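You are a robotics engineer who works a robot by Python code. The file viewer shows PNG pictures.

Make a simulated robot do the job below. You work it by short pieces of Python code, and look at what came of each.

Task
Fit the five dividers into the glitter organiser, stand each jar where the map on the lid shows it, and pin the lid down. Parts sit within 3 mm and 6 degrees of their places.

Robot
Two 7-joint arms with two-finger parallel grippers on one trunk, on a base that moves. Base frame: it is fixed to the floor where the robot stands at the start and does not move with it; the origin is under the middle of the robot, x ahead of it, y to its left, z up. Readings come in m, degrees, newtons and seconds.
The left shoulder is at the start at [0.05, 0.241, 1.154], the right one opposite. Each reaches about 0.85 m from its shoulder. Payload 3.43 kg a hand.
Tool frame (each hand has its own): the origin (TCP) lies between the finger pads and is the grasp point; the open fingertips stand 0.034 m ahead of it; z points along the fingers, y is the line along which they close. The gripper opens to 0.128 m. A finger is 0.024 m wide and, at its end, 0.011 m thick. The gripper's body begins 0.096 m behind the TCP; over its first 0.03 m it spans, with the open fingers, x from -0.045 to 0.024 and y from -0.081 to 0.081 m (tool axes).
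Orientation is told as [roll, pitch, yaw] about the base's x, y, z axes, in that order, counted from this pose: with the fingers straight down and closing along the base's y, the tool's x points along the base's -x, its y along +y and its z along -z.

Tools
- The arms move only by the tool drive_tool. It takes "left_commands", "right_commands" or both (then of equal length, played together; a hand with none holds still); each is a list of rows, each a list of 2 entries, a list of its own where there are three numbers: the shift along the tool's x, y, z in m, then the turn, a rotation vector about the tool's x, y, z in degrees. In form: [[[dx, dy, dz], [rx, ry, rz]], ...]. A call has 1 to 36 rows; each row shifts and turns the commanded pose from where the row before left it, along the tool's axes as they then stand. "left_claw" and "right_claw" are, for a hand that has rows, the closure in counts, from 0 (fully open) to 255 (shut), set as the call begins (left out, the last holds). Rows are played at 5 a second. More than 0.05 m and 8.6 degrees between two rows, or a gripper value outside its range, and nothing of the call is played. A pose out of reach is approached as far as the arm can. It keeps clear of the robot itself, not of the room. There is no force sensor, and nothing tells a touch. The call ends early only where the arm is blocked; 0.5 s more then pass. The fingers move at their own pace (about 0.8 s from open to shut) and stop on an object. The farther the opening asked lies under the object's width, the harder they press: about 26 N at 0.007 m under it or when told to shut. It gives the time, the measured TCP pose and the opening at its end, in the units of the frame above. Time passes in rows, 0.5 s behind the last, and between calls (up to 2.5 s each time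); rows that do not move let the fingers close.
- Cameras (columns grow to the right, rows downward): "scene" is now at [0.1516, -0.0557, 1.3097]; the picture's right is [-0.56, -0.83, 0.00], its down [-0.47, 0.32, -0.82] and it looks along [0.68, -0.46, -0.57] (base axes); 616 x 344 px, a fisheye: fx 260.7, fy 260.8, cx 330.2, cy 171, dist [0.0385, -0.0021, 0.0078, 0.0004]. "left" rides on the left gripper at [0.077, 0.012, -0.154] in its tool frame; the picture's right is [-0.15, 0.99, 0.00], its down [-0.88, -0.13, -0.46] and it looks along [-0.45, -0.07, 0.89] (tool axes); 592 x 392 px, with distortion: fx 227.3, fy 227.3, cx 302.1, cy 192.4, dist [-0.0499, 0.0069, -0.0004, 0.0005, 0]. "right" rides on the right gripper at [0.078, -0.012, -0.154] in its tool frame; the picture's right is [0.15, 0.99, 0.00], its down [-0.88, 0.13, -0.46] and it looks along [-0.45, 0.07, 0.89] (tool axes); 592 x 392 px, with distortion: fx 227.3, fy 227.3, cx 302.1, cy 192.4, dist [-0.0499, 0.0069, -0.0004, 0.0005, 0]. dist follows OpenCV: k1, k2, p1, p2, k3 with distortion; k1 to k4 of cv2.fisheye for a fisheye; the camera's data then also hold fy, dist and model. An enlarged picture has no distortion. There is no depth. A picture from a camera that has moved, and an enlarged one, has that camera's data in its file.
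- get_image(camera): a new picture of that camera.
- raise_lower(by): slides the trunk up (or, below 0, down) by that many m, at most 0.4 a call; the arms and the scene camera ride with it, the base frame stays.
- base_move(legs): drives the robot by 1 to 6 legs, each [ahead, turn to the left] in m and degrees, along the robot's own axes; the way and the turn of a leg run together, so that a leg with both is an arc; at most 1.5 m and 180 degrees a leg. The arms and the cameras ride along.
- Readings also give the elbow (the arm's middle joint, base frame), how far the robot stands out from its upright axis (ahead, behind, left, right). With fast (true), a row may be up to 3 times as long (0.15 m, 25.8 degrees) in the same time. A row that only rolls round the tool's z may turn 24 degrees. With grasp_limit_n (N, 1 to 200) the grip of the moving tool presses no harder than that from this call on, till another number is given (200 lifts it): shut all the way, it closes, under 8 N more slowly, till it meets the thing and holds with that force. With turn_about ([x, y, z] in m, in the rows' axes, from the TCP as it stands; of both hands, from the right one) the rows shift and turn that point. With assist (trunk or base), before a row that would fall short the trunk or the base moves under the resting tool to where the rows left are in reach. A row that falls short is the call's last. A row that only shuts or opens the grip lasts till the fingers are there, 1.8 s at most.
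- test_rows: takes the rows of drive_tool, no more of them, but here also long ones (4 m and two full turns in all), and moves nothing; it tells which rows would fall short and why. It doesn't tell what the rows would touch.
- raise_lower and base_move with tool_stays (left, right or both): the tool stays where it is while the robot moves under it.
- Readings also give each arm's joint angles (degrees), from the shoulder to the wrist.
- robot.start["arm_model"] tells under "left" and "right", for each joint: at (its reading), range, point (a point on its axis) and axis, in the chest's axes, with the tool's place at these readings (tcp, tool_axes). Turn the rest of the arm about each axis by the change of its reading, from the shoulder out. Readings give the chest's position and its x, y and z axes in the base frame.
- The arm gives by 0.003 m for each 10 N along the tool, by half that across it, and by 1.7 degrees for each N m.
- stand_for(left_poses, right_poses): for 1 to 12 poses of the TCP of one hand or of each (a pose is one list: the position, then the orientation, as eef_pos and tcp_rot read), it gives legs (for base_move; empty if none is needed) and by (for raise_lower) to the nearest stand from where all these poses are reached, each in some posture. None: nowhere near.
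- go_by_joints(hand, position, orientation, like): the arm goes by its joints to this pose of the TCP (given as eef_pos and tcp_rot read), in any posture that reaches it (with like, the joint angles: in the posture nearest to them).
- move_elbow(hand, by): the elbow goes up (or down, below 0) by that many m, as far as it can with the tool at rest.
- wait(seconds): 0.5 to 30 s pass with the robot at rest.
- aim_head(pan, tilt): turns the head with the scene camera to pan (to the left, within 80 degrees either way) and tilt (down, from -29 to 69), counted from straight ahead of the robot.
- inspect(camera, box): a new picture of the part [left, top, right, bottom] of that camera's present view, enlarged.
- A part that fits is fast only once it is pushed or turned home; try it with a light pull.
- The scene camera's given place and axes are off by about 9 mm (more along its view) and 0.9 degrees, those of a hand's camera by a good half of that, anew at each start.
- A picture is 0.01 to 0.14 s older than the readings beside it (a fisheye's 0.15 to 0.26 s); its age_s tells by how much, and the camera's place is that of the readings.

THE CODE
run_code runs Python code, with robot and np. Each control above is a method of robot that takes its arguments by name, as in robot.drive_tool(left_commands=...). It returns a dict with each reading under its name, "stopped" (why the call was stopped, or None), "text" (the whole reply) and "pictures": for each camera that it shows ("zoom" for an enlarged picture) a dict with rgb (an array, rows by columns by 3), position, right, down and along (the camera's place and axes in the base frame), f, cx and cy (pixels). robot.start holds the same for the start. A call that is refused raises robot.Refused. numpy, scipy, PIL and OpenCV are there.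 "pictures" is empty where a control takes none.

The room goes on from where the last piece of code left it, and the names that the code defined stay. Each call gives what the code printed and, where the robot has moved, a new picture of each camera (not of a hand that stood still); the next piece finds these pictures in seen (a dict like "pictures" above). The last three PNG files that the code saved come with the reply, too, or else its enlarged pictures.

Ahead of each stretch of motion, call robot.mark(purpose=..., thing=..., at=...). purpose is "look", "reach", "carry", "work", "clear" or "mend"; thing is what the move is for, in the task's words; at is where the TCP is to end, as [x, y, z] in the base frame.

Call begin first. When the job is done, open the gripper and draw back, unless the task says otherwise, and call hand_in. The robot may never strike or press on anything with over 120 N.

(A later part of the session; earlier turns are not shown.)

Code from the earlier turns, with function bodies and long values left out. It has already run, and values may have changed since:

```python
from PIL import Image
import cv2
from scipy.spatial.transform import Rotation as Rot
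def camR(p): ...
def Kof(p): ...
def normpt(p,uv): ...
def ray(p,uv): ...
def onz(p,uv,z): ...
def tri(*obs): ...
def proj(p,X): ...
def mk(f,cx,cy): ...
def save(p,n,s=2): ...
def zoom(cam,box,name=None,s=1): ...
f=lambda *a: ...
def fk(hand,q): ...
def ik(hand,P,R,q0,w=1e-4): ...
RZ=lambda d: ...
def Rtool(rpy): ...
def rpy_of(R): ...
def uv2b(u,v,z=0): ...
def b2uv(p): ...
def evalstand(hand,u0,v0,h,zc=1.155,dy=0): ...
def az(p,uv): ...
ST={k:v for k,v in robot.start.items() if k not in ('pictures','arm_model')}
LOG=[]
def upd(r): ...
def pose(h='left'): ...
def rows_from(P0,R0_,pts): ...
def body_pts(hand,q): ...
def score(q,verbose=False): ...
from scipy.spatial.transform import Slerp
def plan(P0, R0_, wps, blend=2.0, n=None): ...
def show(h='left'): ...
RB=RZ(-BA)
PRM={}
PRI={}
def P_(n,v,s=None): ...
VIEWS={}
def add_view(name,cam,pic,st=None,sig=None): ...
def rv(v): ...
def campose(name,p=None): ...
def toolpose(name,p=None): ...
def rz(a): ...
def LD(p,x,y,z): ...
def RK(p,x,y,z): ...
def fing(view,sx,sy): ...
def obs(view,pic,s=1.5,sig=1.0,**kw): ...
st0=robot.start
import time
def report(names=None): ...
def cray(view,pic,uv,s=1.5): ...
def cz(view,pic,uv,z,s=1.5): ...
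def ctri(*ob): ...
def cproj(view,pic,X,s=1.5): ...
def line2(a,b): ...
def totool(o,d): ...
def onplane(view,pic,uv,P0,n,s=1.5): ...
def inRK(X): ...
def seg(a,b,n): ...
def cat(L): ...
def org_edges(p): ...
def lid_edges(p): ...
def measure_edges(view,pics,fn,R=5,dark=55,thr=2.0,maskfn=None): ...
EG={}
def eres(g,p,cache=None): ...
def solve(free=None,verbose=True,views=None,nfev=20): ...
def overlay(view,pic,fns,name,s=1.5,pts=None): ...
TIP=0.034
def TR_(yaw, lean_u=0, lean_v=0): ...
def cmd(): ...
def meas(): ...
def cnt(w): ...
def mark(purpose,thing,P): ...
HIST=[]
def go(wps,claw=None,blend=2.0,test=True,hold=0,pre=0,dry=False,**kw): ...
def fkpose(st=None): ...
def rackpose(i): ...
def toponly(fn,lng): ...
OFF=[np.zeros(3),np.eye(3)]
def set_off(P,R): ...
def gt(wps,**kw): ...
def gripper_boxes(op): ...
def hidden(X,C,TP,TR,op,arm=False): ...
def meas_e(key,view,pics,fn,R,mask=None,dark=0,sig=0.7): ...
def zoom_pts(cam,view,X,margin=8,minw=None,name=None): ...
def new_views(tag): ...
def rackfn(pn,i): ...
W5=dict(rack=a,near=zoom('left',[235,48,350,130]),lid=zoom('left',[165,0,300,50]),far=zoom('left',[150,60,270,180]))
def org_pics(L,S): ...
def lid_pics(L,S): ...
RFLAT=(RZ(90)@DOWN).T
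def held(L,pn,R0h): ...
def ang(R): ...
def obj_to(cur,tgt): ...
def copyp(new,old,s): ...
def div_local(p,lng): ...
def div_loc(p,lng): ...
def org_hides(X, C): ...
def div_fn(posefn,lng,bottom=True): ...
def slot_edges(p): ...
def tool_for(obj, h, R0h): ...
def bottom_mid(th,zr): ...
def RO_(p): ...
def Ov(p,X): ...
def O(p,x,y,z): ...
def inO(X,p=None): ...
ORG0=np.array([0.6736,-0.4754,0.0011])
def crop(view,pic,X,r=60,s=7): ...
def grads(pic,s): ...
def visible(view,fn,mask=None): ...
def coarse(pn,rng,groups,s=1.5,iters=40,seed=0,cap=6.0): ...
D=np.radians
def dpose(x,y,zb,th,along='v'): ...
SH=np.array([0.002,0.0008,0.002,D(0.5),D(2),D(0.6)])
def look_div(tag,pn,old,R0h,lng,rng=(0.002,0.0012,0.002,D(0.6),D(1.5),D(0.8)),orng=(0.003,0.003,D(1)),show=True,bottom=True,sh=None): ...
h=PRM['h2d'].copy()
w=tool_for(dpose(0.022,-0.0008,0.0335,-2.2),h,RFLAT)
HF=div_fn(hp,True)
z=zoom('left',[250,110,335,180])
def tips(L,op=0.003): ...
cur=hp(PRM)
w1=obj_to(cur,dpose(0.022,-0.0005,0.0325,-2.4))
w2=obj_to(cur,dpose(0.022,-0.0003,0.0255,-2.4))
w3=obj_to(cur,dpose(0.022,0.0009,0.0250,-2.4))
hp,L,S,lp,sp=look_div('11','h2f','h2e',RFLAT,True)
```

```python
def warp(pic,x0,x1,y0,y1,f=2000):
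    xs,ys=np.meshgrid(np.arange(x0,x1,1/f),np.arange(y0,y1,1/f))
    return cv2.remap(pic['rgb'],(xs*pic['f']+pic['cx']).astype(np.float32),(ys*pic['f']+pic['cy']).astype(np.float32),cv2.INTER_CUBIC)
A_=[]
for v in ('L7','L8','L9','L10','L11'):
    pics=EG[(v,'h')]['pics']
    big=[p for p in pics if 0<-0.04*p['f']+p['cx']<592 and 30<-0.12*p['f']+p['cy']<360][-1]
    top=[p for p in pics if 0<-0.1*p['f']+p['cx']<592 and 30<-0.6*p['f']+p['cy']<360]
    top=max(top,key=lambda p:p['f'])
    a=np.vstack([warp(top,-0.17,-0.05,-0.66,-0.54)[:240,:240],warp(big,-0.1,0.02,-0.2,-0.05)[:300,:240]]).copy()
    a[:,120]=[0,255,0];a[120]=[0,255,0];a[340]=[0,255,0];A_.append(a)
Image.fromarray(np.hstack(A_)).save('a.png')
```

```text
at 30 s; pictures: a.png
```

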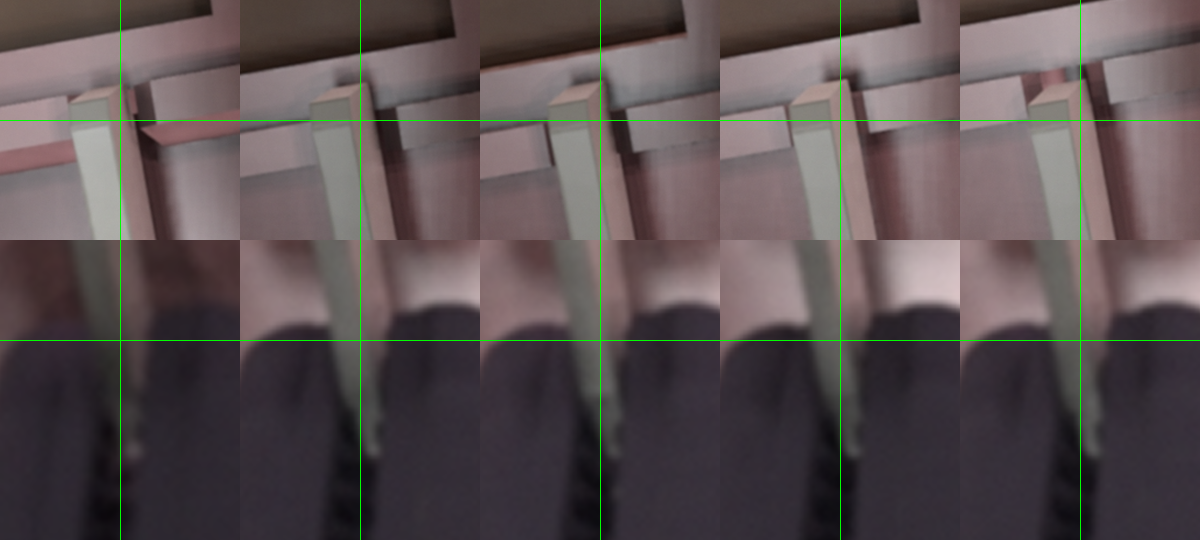

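```python
for n,V in VIEWS.items():
    if V['cam']=='left':
        print(n,np.round(V['TR'].T@(V['C']-V['TP'])*1000,2),np.round(ang(V['TR'].T@V['R']),2),'fit',np.round(PRM['view_'+n][:3]*1000,2),np.round(np.degrees(PRM['view_'+n][3:]),2))
```

```text
L0 [  76.56   12.1  -154.52] [-20.1  -23.27  96.5 ] fit [ 0.53 -0.1  -0.15] [-0.08  0.1  -0.04]
L2 [  77.55   10.45 -152.73] [-20.13 -23.2   96.21] fit [-1.05  0.16 -0.39] [-0.03 -0.07 -0.06]
L3 [  76.03   11.68 -154.6 ] [-19.88 -23.14  96.41] fit [-0.02 -0.18 -0.14] [0.02 0.07 0.03]
L4 [  77.92   12.78 -153.05] [-20.14 -23.3   96.27] fit [-0.09  0.17 -0.01] [0.05 0.1  0.04]
L5 [  77.67   10.84 -154.15] [-20.2  -23.21  96.32] fit [ 0.48  0.31 -0.2 ] [-0.01 -0.05 -0.02]
L6 [  78.36   12.37 -153.93] [-20.11 -23.14  96.43] fit [ 0.42 -0.02 -0.37] [ 0.04 -0.    0.12]
L7 [  77.21   12.02 -153.2 ] [-20.07 -23.18  96.29] fit [-0.27 -0.22  1.13] [ 0.01  0.   -0.03]
L8 [  77.71   12.21 -154.98] [-20.02 -23.26  96.43] fit [-0.54 -0.13 -0.64] [-0.02 -0.02  0.13]
L9 [  76.49   10.94 -154.09] [-19.97 -23.21  96.27] fit [-0.88 -0.26 -0.03] [0.09 0.03 0.  ]
L10 [  76.88   10.78 -153.62] [-20.08 -23.31  96.38] fit [-1.04 -0.64  0.16] [ 0.04 -0.04  0.04]
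L11 [  78.08   11.47 -153.24] [-20.01 -23.25  96.38] fit [-1.    0.29 -1.17] [ 0.07 -0.02  0.07]
at 30 s; pictures: none, as the robot has not moved
```

```python
LV=[n for n,V in VIEWS.items() if V['cam']=='left']
MT=np.mean([VIEWS[n]['TR'].T@(VIEWS[n]['C']-VIEWS[n]['TP']) for n in LV],0);MR=Rot.from_matrix([VIEWS[n]['TR'].T@VIEWS[n]['R'] for n in LV]).mean().as_matrix()
print(MT)
stmap={}
for n in LV:
    V=VIEWS[n];V['raw']=dict(TP=V['TP'],TR=V['TR'],C=V['C'],R=V['R'])
    stmap[n]=[s for s in [st0]+LOG if s['left_joint angles']==V['q'] and np.allclose(RB@s['left_eef_pos'],V['TP'])][-1]
def fuse(V):
    w=V['raw'];R2=w['R']@MR.T;TRm=Rot.from_matrix([w['TR'],R2]).mean().as_matrix()
    P2=w['C']-TRm@MT;V['TP']=(w['TP']+P2)/2;V['TR']=TRm;V['C']=V['TP']+TRm@MT;V['R']=TRm@MR;V['P2']=P2;V['R2']=R2
for n in LV:
    C,R=campose(n);V=VIEWS[n];fuse(V);PRM['view_'+n][:]=0
    C1,R1=campose(n);E=R@R1.T;PRM['view_'+n][3:]=Rot.from_matrix(E).as_rotvec();PRM['view_'+n][:3]=C-campose(n)[0]
    PRI['view_'+n]=(np.zeros(6),np.array([0.0005]*3+[D(0.08)]*3))
def eres(g,p,cache=None):
    if len(g['i'])==0: return np.zeros(0)
    sub=g.get('sub');key=(g['fn'],str(sub))
    if cache is None or key not in cache:
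        X=g['fn'](dict(p,**{a:p[b] for a,b in sub.items()}) if sub else p)[0]
        if cache is not None: cache[key]=X
    else: X=cache[key]
    C,R=campose(g['view'],p); c=(X[g['i']]-C)@R
    return ((c[:,:2]/c[:,2:]-g['m'])*g['n']).sum(1)*g['f']
ORGNOW=PRM['org'].copy();PRM['orgt'][:]=0
for t,o in (('8',[0.6732,-0.4755,0.0033]),('9',[0.6731,-0.4726,0.0096]),('10',[0.673,-0.4723,0.011]),('11',ORGNOW)):
    P_('org_'+t,o)
    for c in 'LS': EG[(c+t,'o')]['sub']={'org':'org_'+t}
for t in ('9','10','11'): print(t,len(EG[('L'+t,'h')]['i']))
for k in (('L8','h'),('S8','h')): EG.pop(k)
PRM['org']=ORG0.copy()
for n in ('h2','h2b','h2d','h2e','h2f'): PRI[n]=(np.array([0,0,0.0244,0,PRM[n][4],0]),np.array([0.003,0.0003,0.003,D(0.2),D(3),D(0.2)]))
t0=time.time();solve(free=[n for n in PRM if n not in('orgt','h2c')],verbose=False,nfev=12);print(time.time()-t0)
report(['cam_left','cam_scene','zt','org','org_11','lid','rack2','dg','h2','h2b','h2d','h2e','h2f','hw'])
for n in LV:
    P,R=toolpose(n);V=VIEWS[n];fp,fr=fkpose(stmap[n])
    print(n,'tcp',np.round((V['raw']['TP']-P)*1000,1),'cam',np.round((V['P2']-P)*1000,1),'fk',np.round((fp-P)*1000,1),'| rot',np.round(ang(V['raw']['TR']@R.T),2),np.round(ang(V['R2']@R.T),2),np.round(ang(fr@R.T),2))
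for n,i in (('L4',0),('L5',2),('L6',3),('L7',4),('L8',5),('L9',6),('L10',7),('L11',8)):
    P,R=toolpose(n);print(n,'true-cmd',np.round((P-HIST[i][0][0])*1000,2),np.round(ang(R@HIST[i][0][1].T),2))
ORG0=PRM['org'].copy();PRM['org']=PRM['org_11'].copy()
P,R=hp(PRM);print([np.round(inO(P+R@[0,s*0.089,-0.022])*1000,2) for s in (1,-1)])
```

```text
[ 0.0773  0.0116 -0.1538]
9 28
10 28
11 28
63.83657240867615
cam_left [ 4.91  5.32 -1.26] [-0.13  0.05  0.16] +- [0.2 0.3 0.6] [0.03 0.03 0.04]
cam_scene [  0.64  -5.31 -11.04] [-0.03  0.6   0.12] +- [0.5 0.6 0.6] [0.05 0.05 0.05]
zt [0.8503] +- [0.0007]
org [ 0.6738 -0.4749  0.0016] +- [0.0002 0.0003 0.0007]
org_11 [ 0.6729 -0.472   0.0117] +- [0.0002 0.0003 0.0009]
lid [ 0.9171 -0.4625  0.1089] +- [0.0002 0.0003 0.0007]
rack2 [ 0.974  -0.265  -0.0061] +- [0.0002 0.0003 0.0009]
dg [0.0015 0.009  0.022  0.089  0.0671] +- [0. 0. 0. 0. 0.]
h2 [-0.0005 -0.      0.0226  0.0003  0.0083  0.0006] +- [0.0002 0.0001 0.0006 0.0025 0.002  0.0015]
h2b [-0.0011 -0.0002  0.0233  0.0016  0.1282  0.0018] +- [0.0002 0.0001 0.0006 0.0023 0.002  0.0014]
h2d [-0.0013 -0.0001  0.0225  0.0007  0.1358 -0.    ] +- [0.0002 0.0001 0.0006 0.0023 0.0018 0.0012]
h2e [-0.0012 -0.0002  0.0242 -0.0018  0.1451  0.0019] +- [0.0002 0.0001 0.0006 0.0023 0.0017 0.0012]
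h2f [-0.0012 -0.      0.0227 -0.0001  0.1456  0.0006] +- [0.0002 0.0001 0.0006 0.0023 0.0018 0.0013]
hw [0.0115 0.0343 0.0643] +- [0.0002 0.0005 0.0002]
L0 tcp [-0.5 -0.3 -0.4] cam [0.1 0.3 0.3] fk [ 0.4 -1.   1.3] | rot [ 0.06 -0.06  0.2 ] [ 0.1  -0.1   0.05] [ 0.14 -0.09  0.08]
L2 tcp [-0.2 -0.1  1.1] cam [ 0.8 -0.2  0. ] fk [-0.8  0.8  0.1] | rot [ 0.02  0.03 -0.07] [0.05 0.05 0.09] [ 0.03 -0.08 -0.05]
L3 tcp [-0.4 -0.5 -0.6] cam [-0.4  0.6  0. ] fk [-0.8 -2.2 -0.2] | rot [ 0.12 -0.03  0.03] [-0.06 -0.06 -0.01] [-0.06 -0.12 -0.1 ]
L4 tcp [ 1.  -0.2  0.5] cam [-0.2 -0.6 -0.2] fk [-0.1  0.9  0.1] | rot [-0.06 -0.07 -0.07] [ 0.04 -0.09 -0.01] [ 0.02 -0.11  0.06]
L5 tcp [-1.3 -0.5 -0.3] cam [-0.6 -0.7  0. ] fk [-0.6  0.9 -0.5] | rot [-0.02 -0.01  0.01] [0.07 0.07 0.06] [0.09 0.12 0.03]
L6 tcp [0.1 1.1 0.1] cam [-0.7  0.   0.2] fk [1.1 0.1 0.4] | rot [-0.01 -0.09 -0.04] [-0.03  0.   -0.09] [-0.15 -0.06 -0.03]
L7 tcp [ 0.4  0.1 -0.6] cam [-0.1  0.2 -1.3] fk [-0.1  0.1 -0.8] | rot [ 0.01 -0.02 -0.01] [-0.01 -0.01  0.06] [-0.03 -0.04  0.04]
L8 tcp [ 0.5  0.6 -0.6] cam [0.  0.  0.5] fk [ 0.1  0.4 -0.9] | rot [ 0.03  0.03 -0.02] [ 0.02  0.01 -0.1 ] [-0.09 -0.01  0.05]
L9 tcp [-0.3 -0.5 -0.4] cam [ 0.4  0.2 -0.1] fk [-0.1  0.3 -0.9] | rot [-0.03  0.04 -0.05] [-0.1  -0.05  0.02] [-0.1   0.04  0.03]
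L10 tcp [-0.2 -0.1 -0.4] cam [ 0.7  0.5 -0.5] fk [ 0.3  0.2 -0.6] | rot [-0.09  0.04  0.03] [-0.03  0.02 -0.02] [-0.02 -0.07  0.  ]
L11 tcp [0.3 0.3 1.7] cam [ 0.5 -0.4  1. ] fk [ 0.   0.4 -0.5] | rot [-0.06  0.04  0.  ] [-0.08  0.   -0.04] [-0.13  0.   -0.03]
L4 true-cmd [ 1.64 -0.64 -0.44] [-0.24  0.28 -0.16]
L5 true-cmd [ 1.14 -0.01  0.21] [-0.04 -0.19 -0.28]
L6 true-cmd [ 0.61 -0.02  0.42] [-0.29 -0.01 -0.29]
L7 true-cmd [ 0.64  0.86 11.25] [-0.55 -0.44 -0.28]
L8 true-cmd [ 0.81 -0.83  0.64] [-0.21  0.15 -0.04]
L9 true-cmd [ 0.07 -0.35  2.58] [-0.95 -0.19  0.14]
L10 true-cmd [-0.16  0.1   0.65] [-0.05  0.01 -0.07]
L11 true-cmd [-0.09 -0.32  0.86] [-0.1   0.26 -0.33]
[array([22.09, 89.27, 22.78]), array([ 21.53, -88.56,  30.49])]
at 30 s; pictures: none, as the robot has not moved
```

```python
ZT=PRM['zt'][0]
def add_view(name,cam,pic,st=None,sig=None):
    d=dict(cam=cam,C=RB@np.array(pic['position'],float),R=RB@camR(pic))
    if st is not None: d['TP']=RB@np.array(st['left_eef_pos'],float); d['TR']=RB@Rtool(st['left_tcp_rot']); d['open']=st['left_opening']; d['q']=st['left_joint angles']
    if cam=='left':
        d['raw']=dict(TP=d['TP'],TR=d['TR'],C=d['C'],R=d['R']);fuse(d);fp,fr=fkpose(st)
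        d['TP']=0.75*d['TP']+0.25*fp;d['TR']=Rot.from_matrix([d['TR'],fr]).mean([0.75,0.25]).as_matrix();d['C']=d['TP']+d['TR']@MT;d['R']=d['TR']@MR
    VIEWS[name]=d;PRM.pop('view_'+name,None)
    P_('view_'+name,np.zeros(6),[0.00035]*3+[D(0.05)]*3 if cam=='left' else [0.0008]*3+[D(0.1)]*3)
SH=np.array([0.002,0.0003,0.002,D(0.3),D(2),D(0.3)])
cur=hp(PRM)
w1=obj_to(cur,dpose(0.022,0.0005,0.0222,0))
w2=obj_to(cur,dpose(0.022,0.0001,0.012,0))
go([w1+(0.0025,1.2),w2+(0.005,)],blend=0.6)
hp,L,S,lp,sp=look_div('12','h2g','h2f',RFLAT,True,rng=(0.002,0.0006,0.002,D(0.4),D(4),D(0.5)))
```

```text
t 31.1 rows 5 P [ 0.6957 -0.4747  0.9046] open 0.0028 m-c [ 0.7  1.1 -1.2] [-0.45  0.27 -0.12] q [107, 39, -116, 99, -76, 81, 16] el [ 0.75 -0.23  1.22] cz 1.155
('L12', 'l') 80 med 0.35 out 1 | ('S12', 'l') 61 med 0.19 out 1 | ('L12', 'o') 113 med 0.14 out 4 | ('S12', 'o') 149 med 0.11 out 2 | ('L12', 'h') 28 med 0.28 out 0 | ('S12', 'h') 72 med 0.26 out 3 | 
org [ 0.673  -0.472   0.0111] moved [ 0.05  0.01 -0.03] tilt [-0.01 -0.03  0.13] in hand [-1.51 -0.03 20.96] [0.18 8.47 0.19]
divider top in org [21.85  0.61 34.83] [-0.34 -0.34  0.02] bottom ends [[21.95, 89.48, 12.29], [22.02, -88.52, 13.35]]
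tool-cmd [-0.11  0.21 -0.18] [-0.35  0.23 -0.16] fk-cmd [-0.1   0.73 -1.31] [-0.4   0.26 -0.15]
at 31 s; pictures: scene, left, a.png, b.png
```

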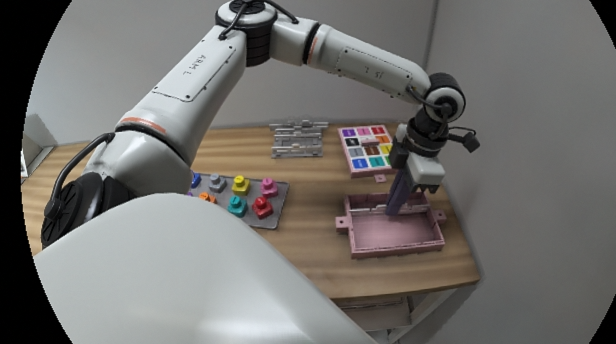

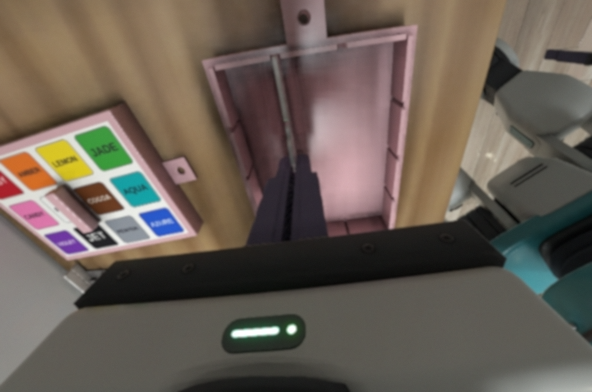

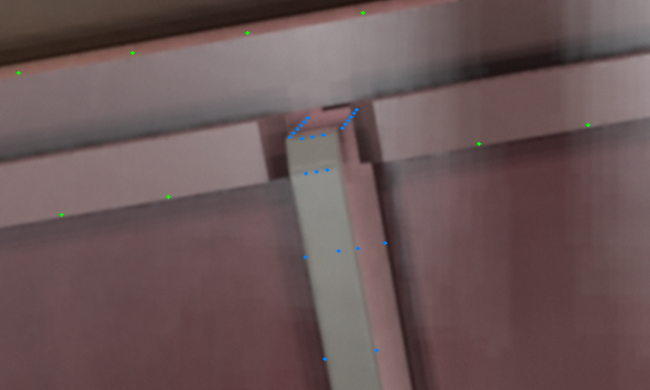

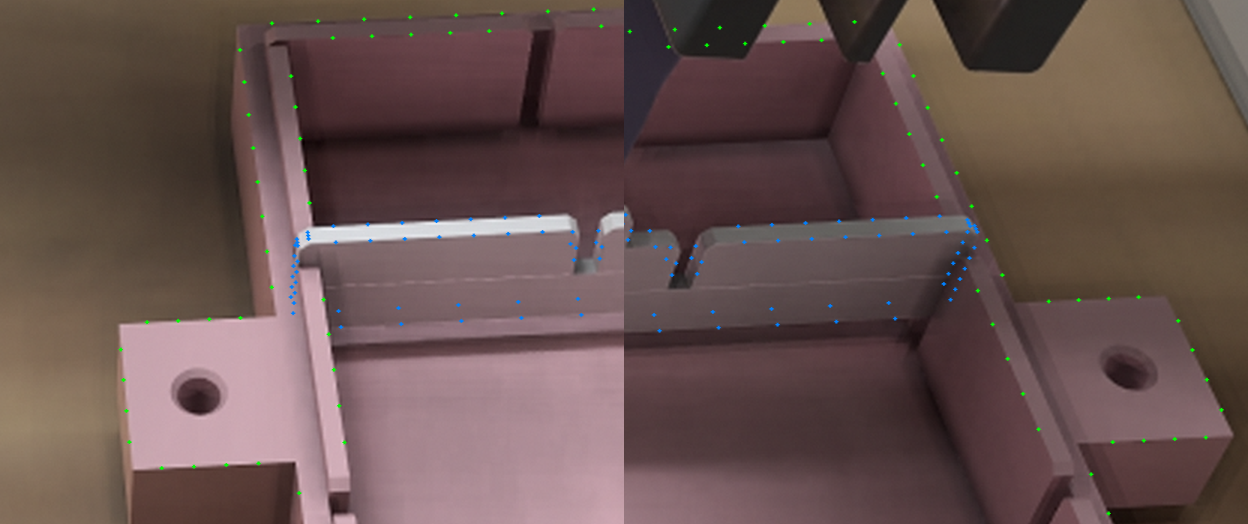

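```python
cur=hp(PRM)
w1=obj_to(cur,dpose(0.022,0.0002,0.0045,0))
mark('work','long divider (first): press home',w1[0])
go([w1+(0.005,),(w1[0]-[0,0,0.004],w1[1],0.003)],blend=0.6)
hp,L,S,lp,sp=look_div('13','h2h','h2g',RFLAT,True,rng=(0.002,0.0006,0.003,D(0.4),D(2),D(0.5)))
```

```text
t 32.0 rows 4 P [ 0.6938 -0.4762  0.8995] open 0.0028 m-c [-1.4  0.1  6.1] [-0.42 -0.13 -0.03] q [106, 38, -116, 98, -77, 81, 16] el [ 0.75 -0.23  1.22] cz 1.1553
('L13', 'l') 74 med 0.34 out 2 | ('S13', 'l') 65 med 0.25 out 2 | ('L13', 'o') 111 med 0.14 out 6 | ('S13', 'o') 146 med 0.11 out 1 | ('L13', 'h') 28 med 0.3 out 1 | ('S13', 'h') 62 med 0.25 out 1 | 
org [ 0.6729 -0.4721  0.0115] moved [-0.05 -0.1   0.02] tilt [ 0.11 -0.06  0.08] in hand [-1.23 -0.16 23.22] [-0.04  8.61  0.09]
divider top in org [22.08  0.14 26.14] [-0.17 -0.23  0.11] bottom ends [[22.0, 89.08, 3.87], [22.33, -88.92, 4.38]]
tool-cmd [-0.33  0.05  5.88] [-0.44 -0.14 -0.14] fk-cmd [-0.62 -0.31  4.97] [-0.52 -0.12 -0.12]
at 32 s; pictures: scene, left, a.png, b.png
```

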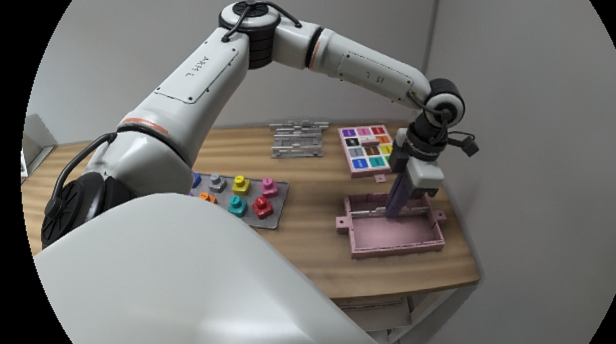

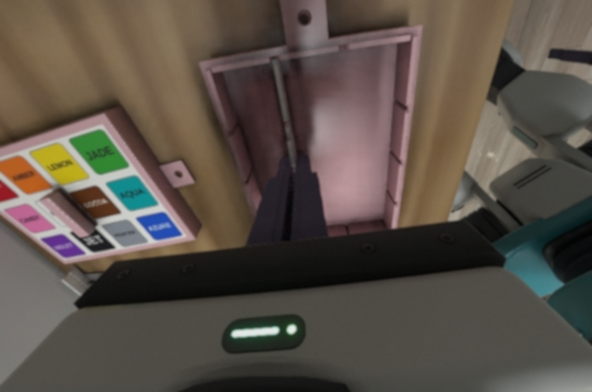

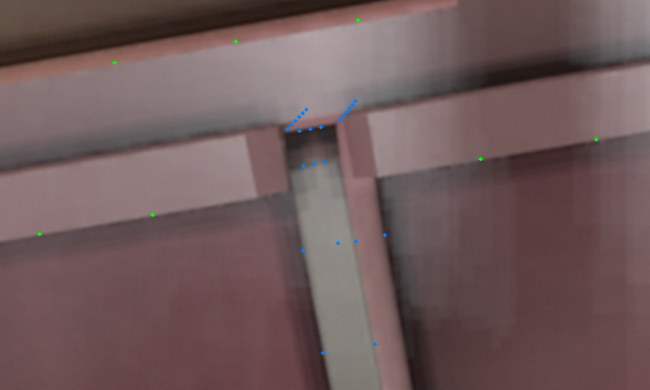

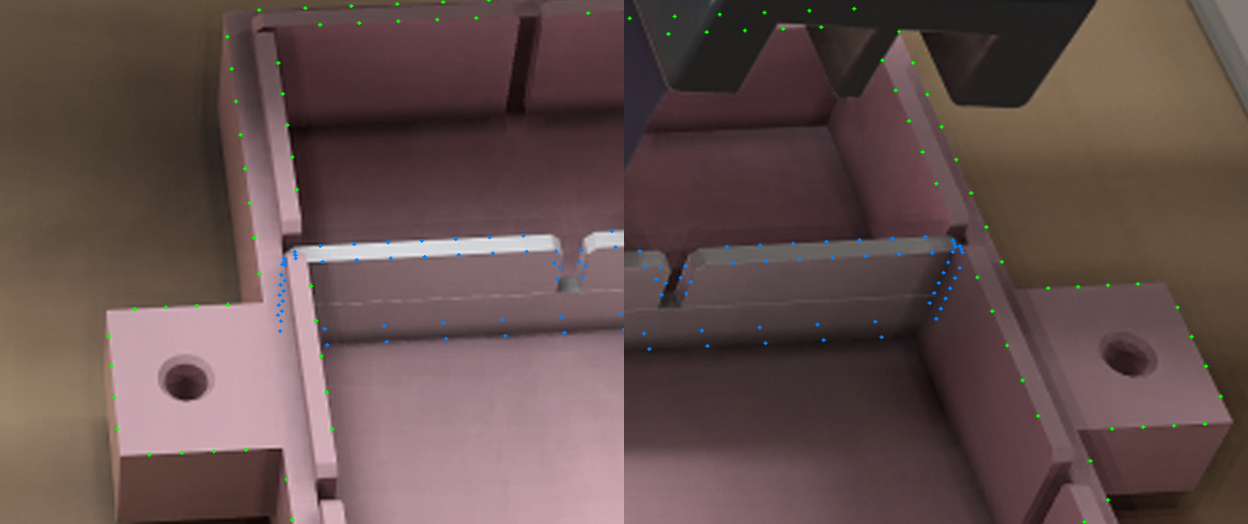

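```python
Pc,Rc=cmd()
mark('work','long divider (first): light pull',Pc+[0,0,0.0075])
go([(Pc+[0,0,0.0075],Rc,0.004)],blend=0.6)
PRI['orgt']=(np.zeros(3),np.array([0.003,0.03,0.03]))
hp,L,S,lp,sp=look_div('14','h2i','h2h',RFLAT,True,rng=(0.002,0.0006,0.003,D(0.4),D(2),D(0.5)))
```

```text
t 32.9 rows 3 P [ 0.694  -0.4762  0.9005] open 0.0028 m-c [-1.2  0.  -0.4] [-0.22 -0.03 -0.11] q [106, 38, -116, 98, -77, 81, 16] el [ 0.76 -0.23  1.22] cz 1.1554
('L14', 'l') 76 med 0.29 out 2 | ('S14', 'l') 65 med 0.22 out 2 | ('L14', 'o') 111 med 0.11 out 5 | ('S14', 'o') 147 med 0.11 out 3 | ('L14', 'h') 28 med 0.32 out 2 | ('S14', 'h') 62 med 0.24 out 3 | 
org [ 0.673  -0.472   0.0112] moved [ 0.07  0.02 -0.02] tilt [-0.11 -0.05  0.06] in hand [-0.94 -0.37 24.99] [0.14 8.61 0.12]
divider top in org [22.28  0.07 26.36] [ 0.01 -0.3   0.08] bottom ends [[22.27, 89.07, 4.36], [22.51, -88.93, 4.33]]
tool-cmd [-0.24 -0.05  0.15] [-0.25 -0.04 -0.14] fk-cmd [-0.72  0.28 -0.28] [-0.27 -0.   -0.21]
at 33 s; pictures: scene, a.png, b.png
```

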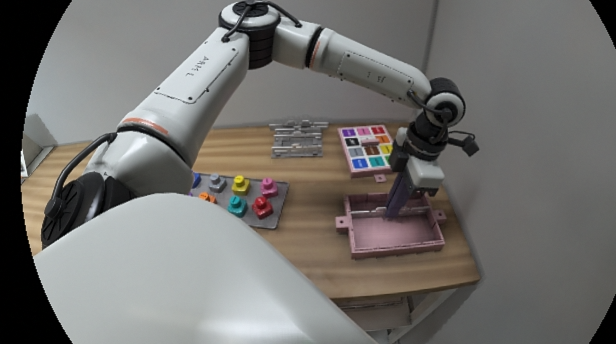

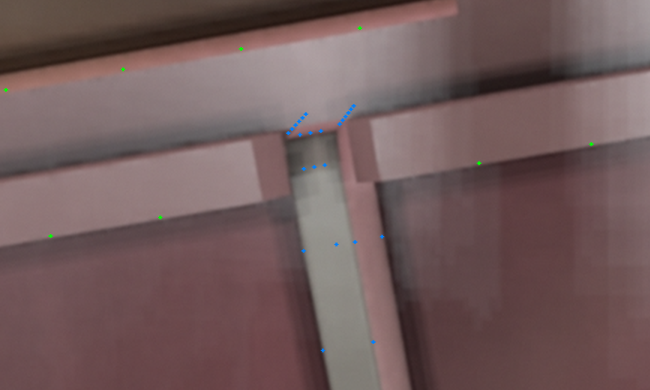

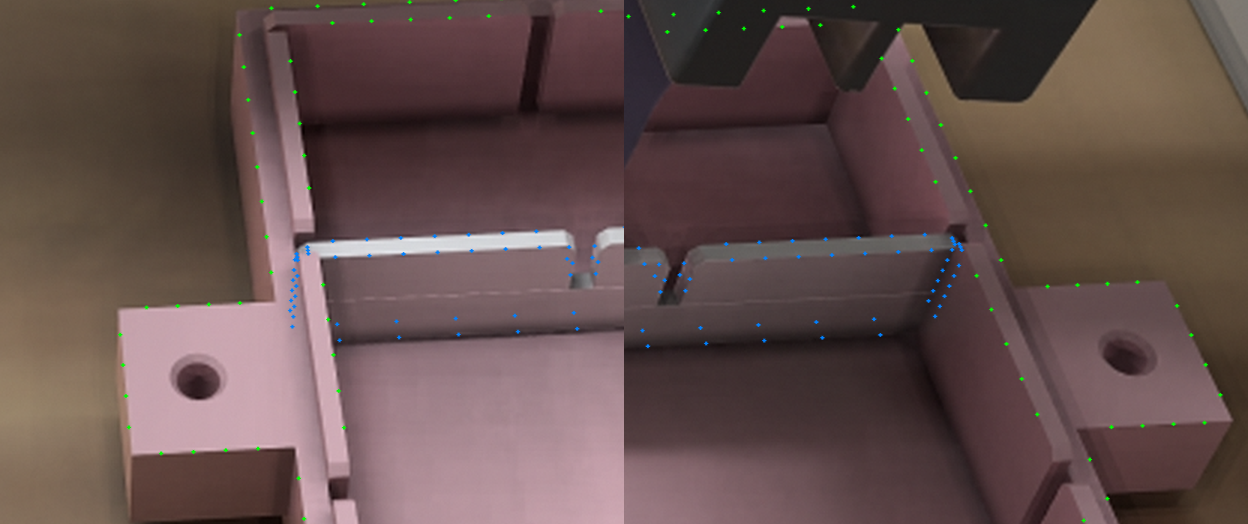

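```python
r=upd(robot.wait(seconds=0.5));print(ST['t'],meas()[0]-cmd()[0])
hp,L,S,lp,sp=look_div('15','h2j','h2h',RFLAT,True,rng=(0.002,0.0006,0.003,D(0.4),D(2),D(0.5)))
```

```text
33.4 [-0.0012 -0.0001 -0.0003]
('L15', 'l') 76 med 0.28 out 2 | ('S15', 'l') 64 med 0.24 out 1 | ('L15', 'o') 111 med 0.13 out 5 | ('S15', 'o') 147 med 0.11 out 3 | ('L15', 'h') 28 med 0.25 out 1 | ('S15', 'h') 62 med 0.24 out 2 | 
org [ 0.673  -0.472   0.0112] moved [ 0.02 -0.02 -0.  ] tilt [-0.15 -0.05  0.06] in hand [-1.05 -0.17 23.32] [0.15 8.53 0.08]
divider top in org [22.11 -0.17 28.19] [ 0.06 -0.31  0.11] bottom ends [[22.05, 88.85, 6.27], [22.41, -89.15, 6.07]]
tool-cmd [-0.19 -0.17  0.28] [-0.27 -0.04 -0.15] fk-cmd [-0.71  0.33 -0.12] [-0.26  0.   -0.2 ]
at 33 s; pictures: scene, a.png, b.png
```

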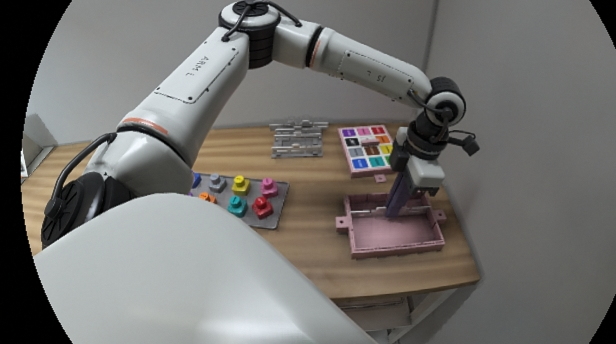

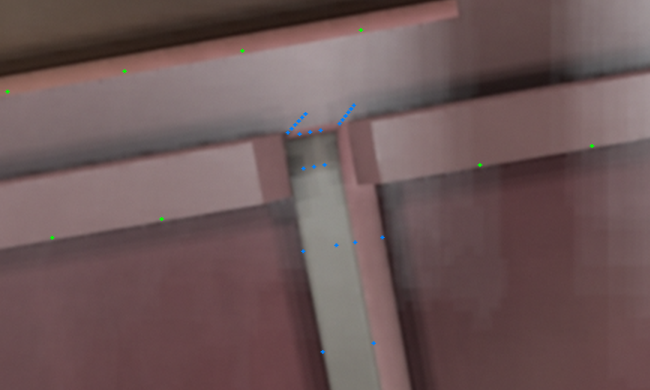

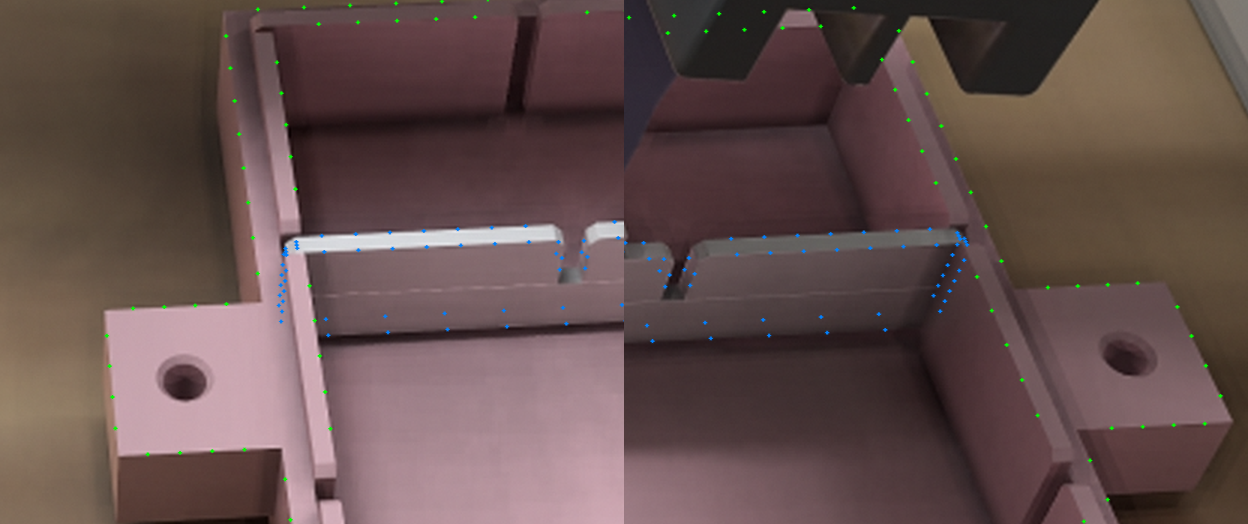

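```python
Pc,Rc=cmd()
mark('work','long divider (first): press home',Pc-[0,0,0.002])
go([(Pc-[0,0,0.013],Rc,0.005)],blend=0.6,hold=2)
hp,L,S,lp,sp=look_div('16','h2k','h2h',RFLAT,True,rng=(0.002,0.0006,0.003,D(0.4),D(2),D(0.5)),show=False)
mark('work','long divider (first): light pull',Pc)
go([(Pc-[0,0,0.0003],Rc,0.005)],blend=0.6,hold=2)
hp,L,S,lp,sp=look_div('17','h2l','h2k',RFLAT,True,rng=(0.002,0.0006,0.003,D(0.4),D(2),D(0.5)))
```

```text
t 34.7 rows 6 P [ 0.6951 -0.475   0.8992] open 0.0028 m-c [-0.1  1.3 11.3] [-0.31 -0.43 -0.17] q [106, 38, -116, 98, -77, 81, 16] el [ 0.75 -0.23  1.22] cz 1.156
('L16', 'l') 74 med 0.32 out 1 | ('S16', 'l') 64 med 0.23 out 2 | ('L16', 'o') 111 med 0.12 out 4 | ('S16', 'o') 146 med 0.12 out 2 | ('L16', 'h') 28 med 0.29 out 0 | ('S16', 'h') 62 med 0.41 out 6 | 
org [ 0.6732 -0.4719  0.011 ] moved [ 0.16  0.15 -0.01] tilt [-0.16 -0.02  0.06] in hand [-1.38 -0.06 23.15] [-0.09  8.63  0.03]
divider top in org [21.86 -0.31 26.13] [-0.12 -0.39  0.19] bottom ends [[21.72, 88.65, 3.92], [22.3, -89.35, 4.31]]
tool-cmd [-0.3  -0.44 10.99] [-0.32 -0.36 -0.16] fk-cmd [-0.12  0.5  10.86] [-0.31 -0.33 -0.06]
t 36.0 rows 6 P [ 0.6941 -0.4749  0.9002] open 0.0028 m-c [-1.1  1.3 -0.4] [-0.32 -0.03 -0.11] q [106, 38, -116, 98, -77, 81, 16] el [ 0.75 -0.23  1.22] cz 1.1559
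('L17', 'l') 77 med 0.36 out 2 | ('S17', 'l') 63 med 0.2 out 1 | ('L17', 'o') 111 med 0.11 out 5 | ('S17', 'o') 146 med 0.11 out 1 | ('L17', 'h') 28 med 0.25 out 0 | ('S17', 'h') 62 med 0.17 out 0 | 
org [ 0.6729 -0.472   0.011 ] moved [-0.25 -0.09 -0.  ] tilt [-0.02 -0.06  0.07] in hand [-1.01 -0.2  23.49] [0.02 8.56 0.06]
divider top in org [22.08  0.18 28.18] [ 0.02 -0.2   0.16] bottom ends [[21.91, 89.18, 6.19], [22.4, -88.81, 6.14]]
tool-cmd [-0.34  0.27  0.87] [-0.3  -0.05 -0.15] fk-cmd [-1.16 -0.01  1.22] [-0.32  0.03 -0.11]
at 36 s; pictures: scene, a.png, b.png
```

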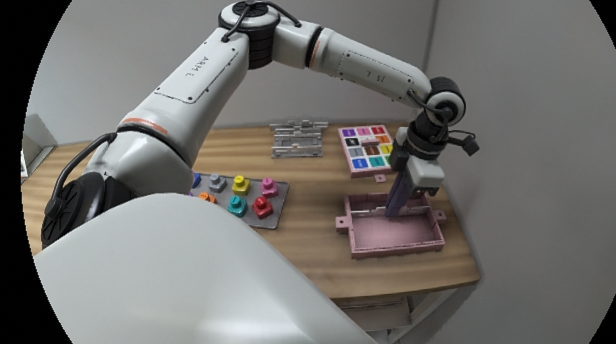

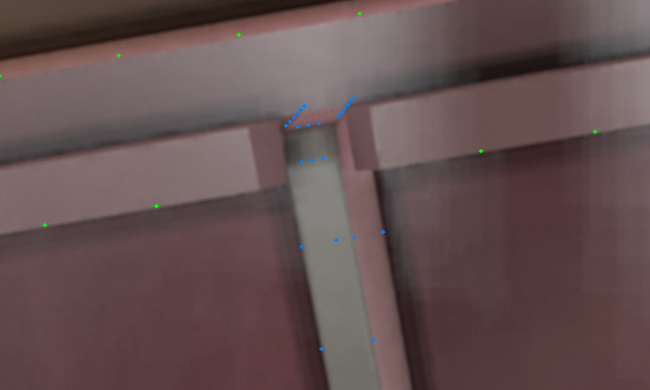

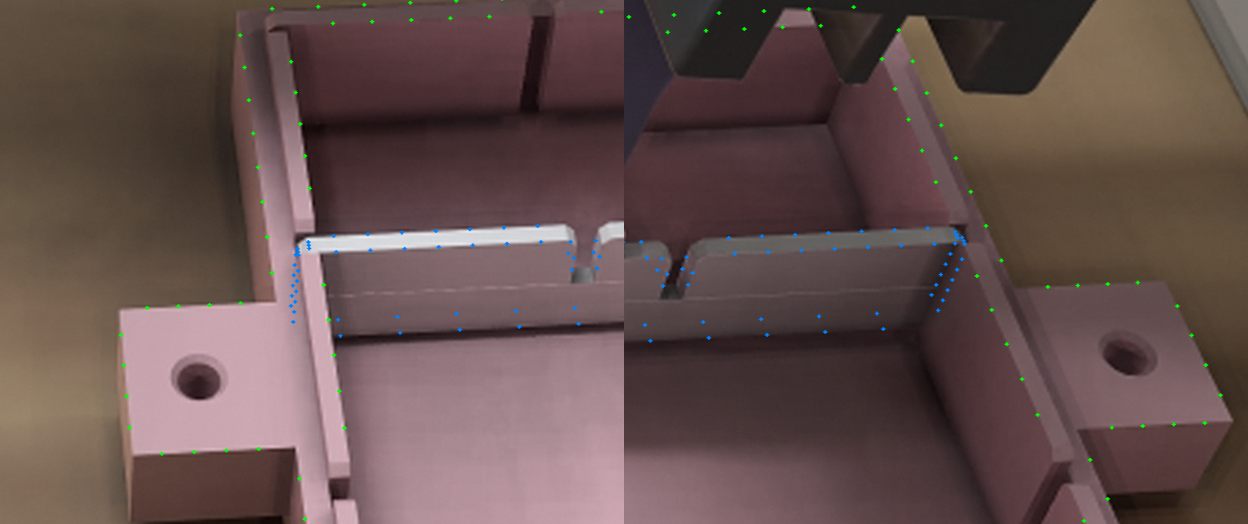

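```python
Pc,Rc=cmd()
mark('work','long divider (first): seat it',Pc-[0,0,0.003])
go([(Pc-[0,0,0.003],Rc,0.003)],blend=0.5)
Pc,Rc=cmd()
mark('clear','long divider (first)',Pc+[0,0,0.045])
go([(Pc+[0,0,0.045],Rc,0.025)],claw=cnt(0.014),pre=1,blend=1.0)
OFF[0]=np.array([0.0006,-0.0002,0.0003]);OFF[1]=rv(D([-0.2,0.05,-0.18]))
def rk2(i,z): return np.array([*PRM['rack2'][:2],ZT])+rz(PRM['rack2'][2])@np.array([PRM['du'][i],PRM['dv'][i],PRM['dz'][0]+z])
yawR=np.degrees(PRM['rack2'][2])
R5=RZ(yawR)@TR_(0,lean_u=-14);G5=rk2(4,0.0013)-R5@[0,0,TIP];print(G5,R5)
Pc,Rc=cmd()
mid=Slerp([0,1],Rot.from_matrix([Rc,R5]))(0.85).as_matrix()
mark('reach','long divider (second)',G5)
gt([(G5+[-0.05,-0.03,0.05],mid,0.04),(G5+[0,0,0.022],R5,0.02)],claw=cnt(0.080),blend=2,hold=1);
```

```text
t 36.7 rows 2 P [ 0.6952 -0.4772  0.8979] open 0.0028 m-c [-0.  -1.   0.3] [-0.32 -0.03 -0.11] q [106, 38, -116, 98, -77, 81, 16] el [ 0.76 -0.23  1.22] cz 1.156
t 38.4 rows 4 P [ 0.6955 -0.4762  0.9422] open 0.0137 m-c [ 0.3  0.1 -0.4] [-0.32 -0.03 -0.11] q [111, 38, -115, 98, -73, 85, 15] el [ 0.75 -0.22  1.24] cz 1.1539
[ 1.0218 -0.2653  0.908 ] [[-0.9703  0.0061  0.2419]
 [ 0.0059  1.     -0.0015]
 [-0.2419  0.     -0.9703]]
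t 41.9 rows 16 P [ 1.023  -0.2657  0.928 ] open 0.0798 m-c [ 1.8 -0.6 -1.7] [-0.2   0.05 -0.13] q [111, 71, -118, 72, -92, 75, -130] el [ 0.75 -0.06  1.19] cz 1.1537
at 42 s; pictures: scene, left
```

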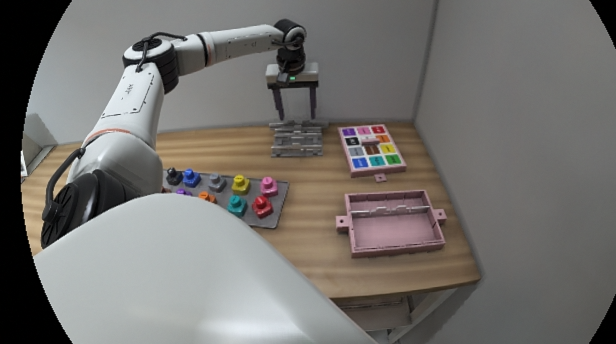

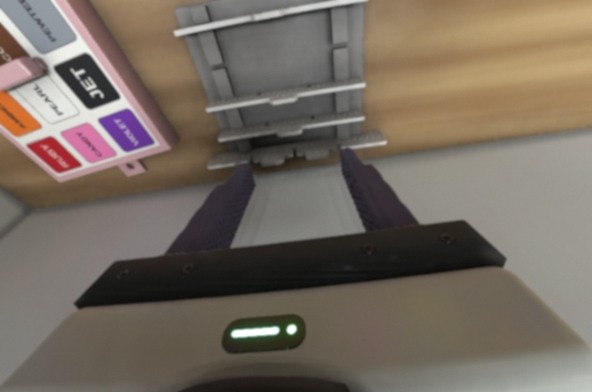

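```python
def look_rack(tag,present,pn,old,show=True):
    L,S=new_views(tag);ll,sl=lid_pics(L,S)
    PRM.pop(pn,None);P_(pn,PRM[old].copy());F={i:rackfn(pn,i) for i in present}
    X=np.vstack([F[i](PRM)[0] for i in present])
    lp=[zoom_pts('left',L,X,margin=6)]+[zoom_pts('left',L,X[np.sign(X[:,1]-PRM[pn][1]+s*0.02)==s],margin=6) for s in (1,-1)]
    lp=[p for p in lp if p]
    sp=[zoom_pts('scene',S,X,margin=6)]
    so=[zoom('scene',[330,172,455,272])]
    for R_ in (4,3):
        meas_e((L,'l'),L,ll,lid_edges,R_);meas_e((S,'l'),S,sl,lid_edges,3)
        solve(free=['view_'+L,'view_'+S],views=[L,S],verbose=False)
    coarse(pn,(0.003,0.003,D(1)),[(L,lp,F[i]) for i in present]+[(S,sp,F[i]) for i in present],iters=12)
    for R_ in (3,2):
        for i in present: meas_e((L,i),L,lp,F[i],R_+1);meas_e((S,i),S,sp,F[i],R_)
        solve(free=[pn,'view_'+L,'view_'+S],views=[L,S],verbose=R_==2)
    print(pn,PRM[pn],'moved',np.round((PRM[pn]-PRM[old])*[1000,1000,57.3],2),'view',np.round(PRM['view_'+L]*([1000]*3+[57.3]*3),2))
    TP,TR=toolpose(L);print('tool-cmd',np.round((TP-cmd()[0])*1000,2),np.round(ang(TR@cmd()[1].T),2))
    if show: overlay(L,lp[0],list(F.values()),'a.png');overlay(S,sp[0],list(F.values()),'b.png')
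    return L,S,lp,sp
L,S,lp,sp=look_rack('18',[0,2,3,4],'rack3','rack2')
```

```text
('L18', 'l') 46 med 0.6 out 11 | ('S18', 'l') 96 med 0.41 out 2 | ('L18', 0) 40 med 0.64 out 0 | ('S18', 0) 66 med 0.27 out 0 | ('L18', 2) 68 med 0.49 out 6 | ('S18', 2) 66 med 0.32 out 2 | ('L18', 3) 69 med 0.33 out 6 | ('S18', 3) 62 med 0.29 out 0 | ('L18', 4) 88 med 0.37 out 11 | ('S18', 4) 88 med 0.35 out 4 | 
rack3 [ 0.9736 -0.2654 -0.0078] moved [-0.4  -0.42 -0.1 ] view [-0.98  1.11 -0.28 -0.02  0.01 -0.03]
tool-cmd [-0.01  0.52 -1.28] [-0.22  0.1  -0.13]
at 42 s; pictures: a.png, b.png
```

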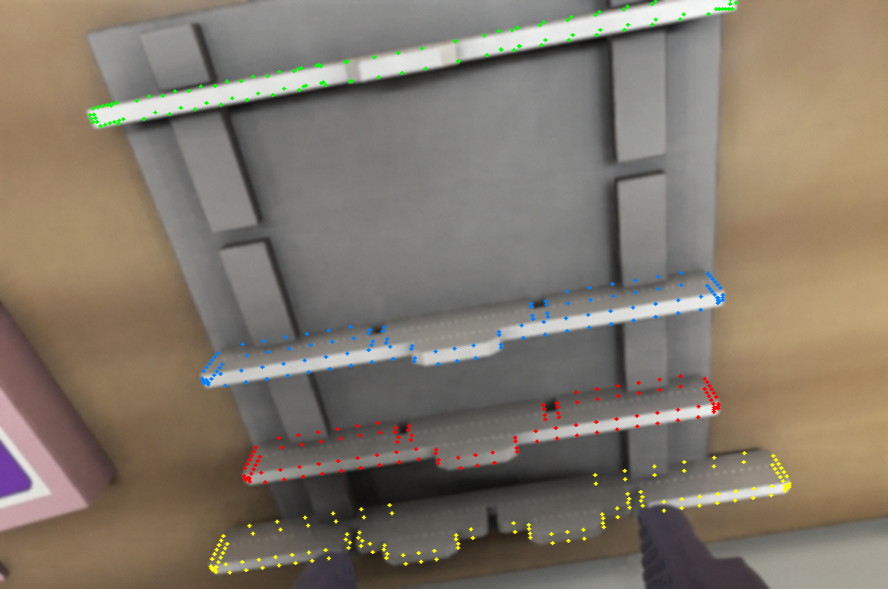

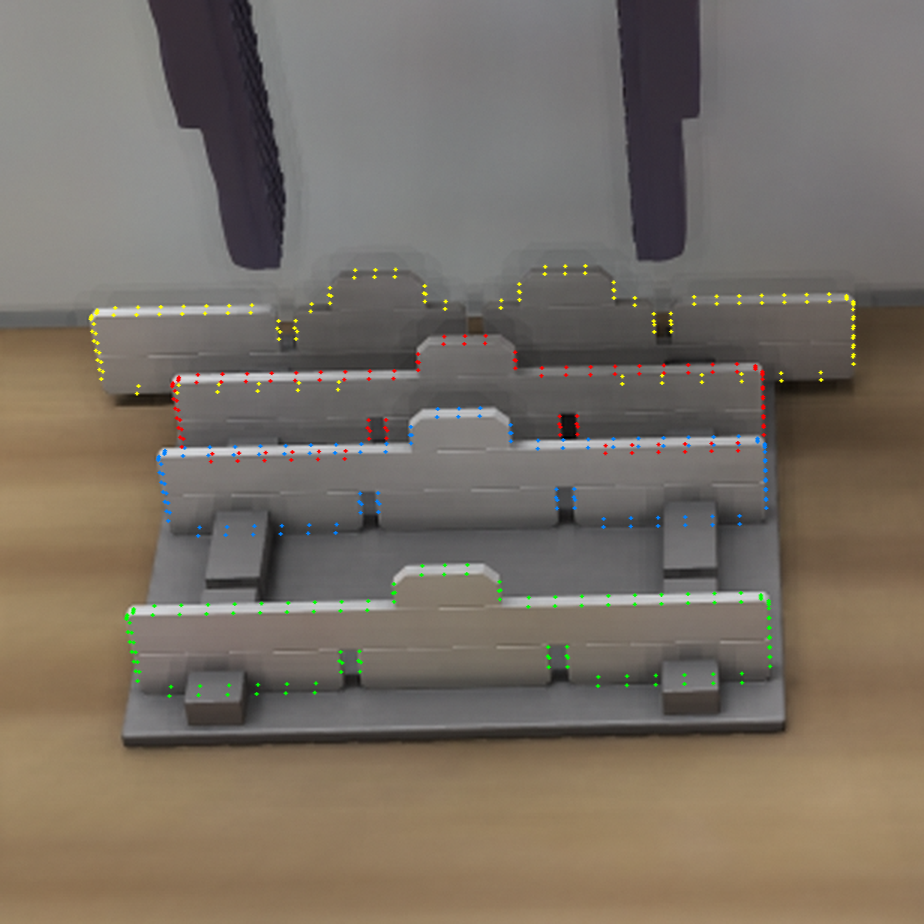

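```python
for t in ('12','13','14','15','16','17'):
    P_('org_'+t,PRM['org'].copy())
    for c in 'LS': EG[(c+t,'o')]['sub']={'org':'org_'+t}
for k in list(EG):
    if k[1]=='h' and k[0][1:] not in ('15','16','17'): EG.pop(k)
def recal(skip=(),extra=(),nfev=8):
    global ZT,ORG0
    now=PRM['org'].copy();PRM['org']=ORG0.copy();PRM['orgt'][:]=0
    vs=[v for v in VIEWS if v[1:] not in skip]
    fr=[n for n in PRM if not n.startswith(('view_','h2','h5','hs','org_','orgt'))]+['view_'+v for v in vs]+['org_'+v[1:] for v in vs if 'org_'+v[1:] in PRM]+list(extra)
    t0=time.time();solve(free=fr,views=vs,verbose=False,nfev=nfev);print('took',time.time()-t0)
    ORG0=PRM['org'].copy();PRM['org']=now;ZT=PRM['zt'][0]
recal(skip=('9','12','13','14','16'),extra=['h2j','h2l'])
PRM['org']=PRM['org_17'].copy()
report(['cam_left','cam_scene','zt','org','lid','rack3','dz','dg','hw','view_L18','view_L17','view_L4','view_L3','h2j','lab','abl'])
TP,TR=toolpose('L18');print('tool-cmd',np.round((TP-cmd()[0])*1000,2),np.round(ang(TR@cmd()[1].T),2))
def tipc(L,op):
    P,R=toolpose(L);return [P+R@[x,s*(op/2+d),0.034] for s in (1,-1) for x in (0.0115,-0.0115) for d in (0,0.009)]
z=zoom_pts('scene',S,tipc(L,0.0798),margin=4);overlay(S,z,[tipc(L,0.0798),rackfn('rack3',4)],'a.png')
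z=zoom_pts('left',L,tipc(L,0.0798),margin=14);overlay(L,z,[tipc(L,0.0798),rackfn('rack3',4)],'b.png');
```

```text
took 45.41549491882324
cam_left [ 5.    5.46 -2.44] [-0.14  0.01  0.21] +- [0.2 0.3 0.5] [0.03 0.03 0.04]
cam_scene [  0.61  -5.85 -11.76] [-0.02  0.64  0.18] +- [0.5 0.5 0.5] [0.04 0.05 0.05]
zt [0.8512] +- [0.0006]
org [ 0.6727 -0.4723  0.01  ] +- [0.0002 0.0002 0.0007]
lid [ 0.9169 -0.4631  0.1076] +- [0.0002 0.0002 0.0007]
rack3 [ 0.9734 -0.2661 -0.0085] +- [0.0002 0.0002 0.0009]
dz [0.0235 0.0324] +- [0.0002 0.0002]
dg [0.0016 0.009  0.0219 0.089  0.0671] +- [0. 0. 0. 0. 0.]
hw [0.0115 0.034  0.0646] +- [0.0002 0.0005 0.0002]
view_L18 [-0.49  0.39 -0.35] [-0.02  0.01 -0.  ] +- [0.3 0.3 0.2] [0.03 0.04 0.04]
view_L17 [ 0.55 -0.49  0.67] [ 0.03 -0.04 -0.02] +- [0.2 0.2 0.1] [0.04 0.03 0.03]
view_L4 [-0.5   0.06 -0.42] [0.02 0.08 0.05] +- [0.2 0.2 0.2] [0.06 0.06 0.03]
view_L3 [ 0.29 -0.1   0.08] [-0.02  0.07 -0.01] +- [0.2 0.2 0.2] [0.05 0.03 0.02]
h2j [-0.0007 -0.0002  0.0223  0.0023  0.1484  0.0026] +- [0.0002 0.0001 0.0006 0.0027 0.0022 0.0015]
lab [0.0853 0.0645] +- [0. 0.]
abl [0.0932 0.0714] +- [0. 0.]
tool-cmd [ 0.48 -0.2  -1.36] [-0.23  0.1  -0.11]
at 42 s; pictures: a.png, b.png
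```

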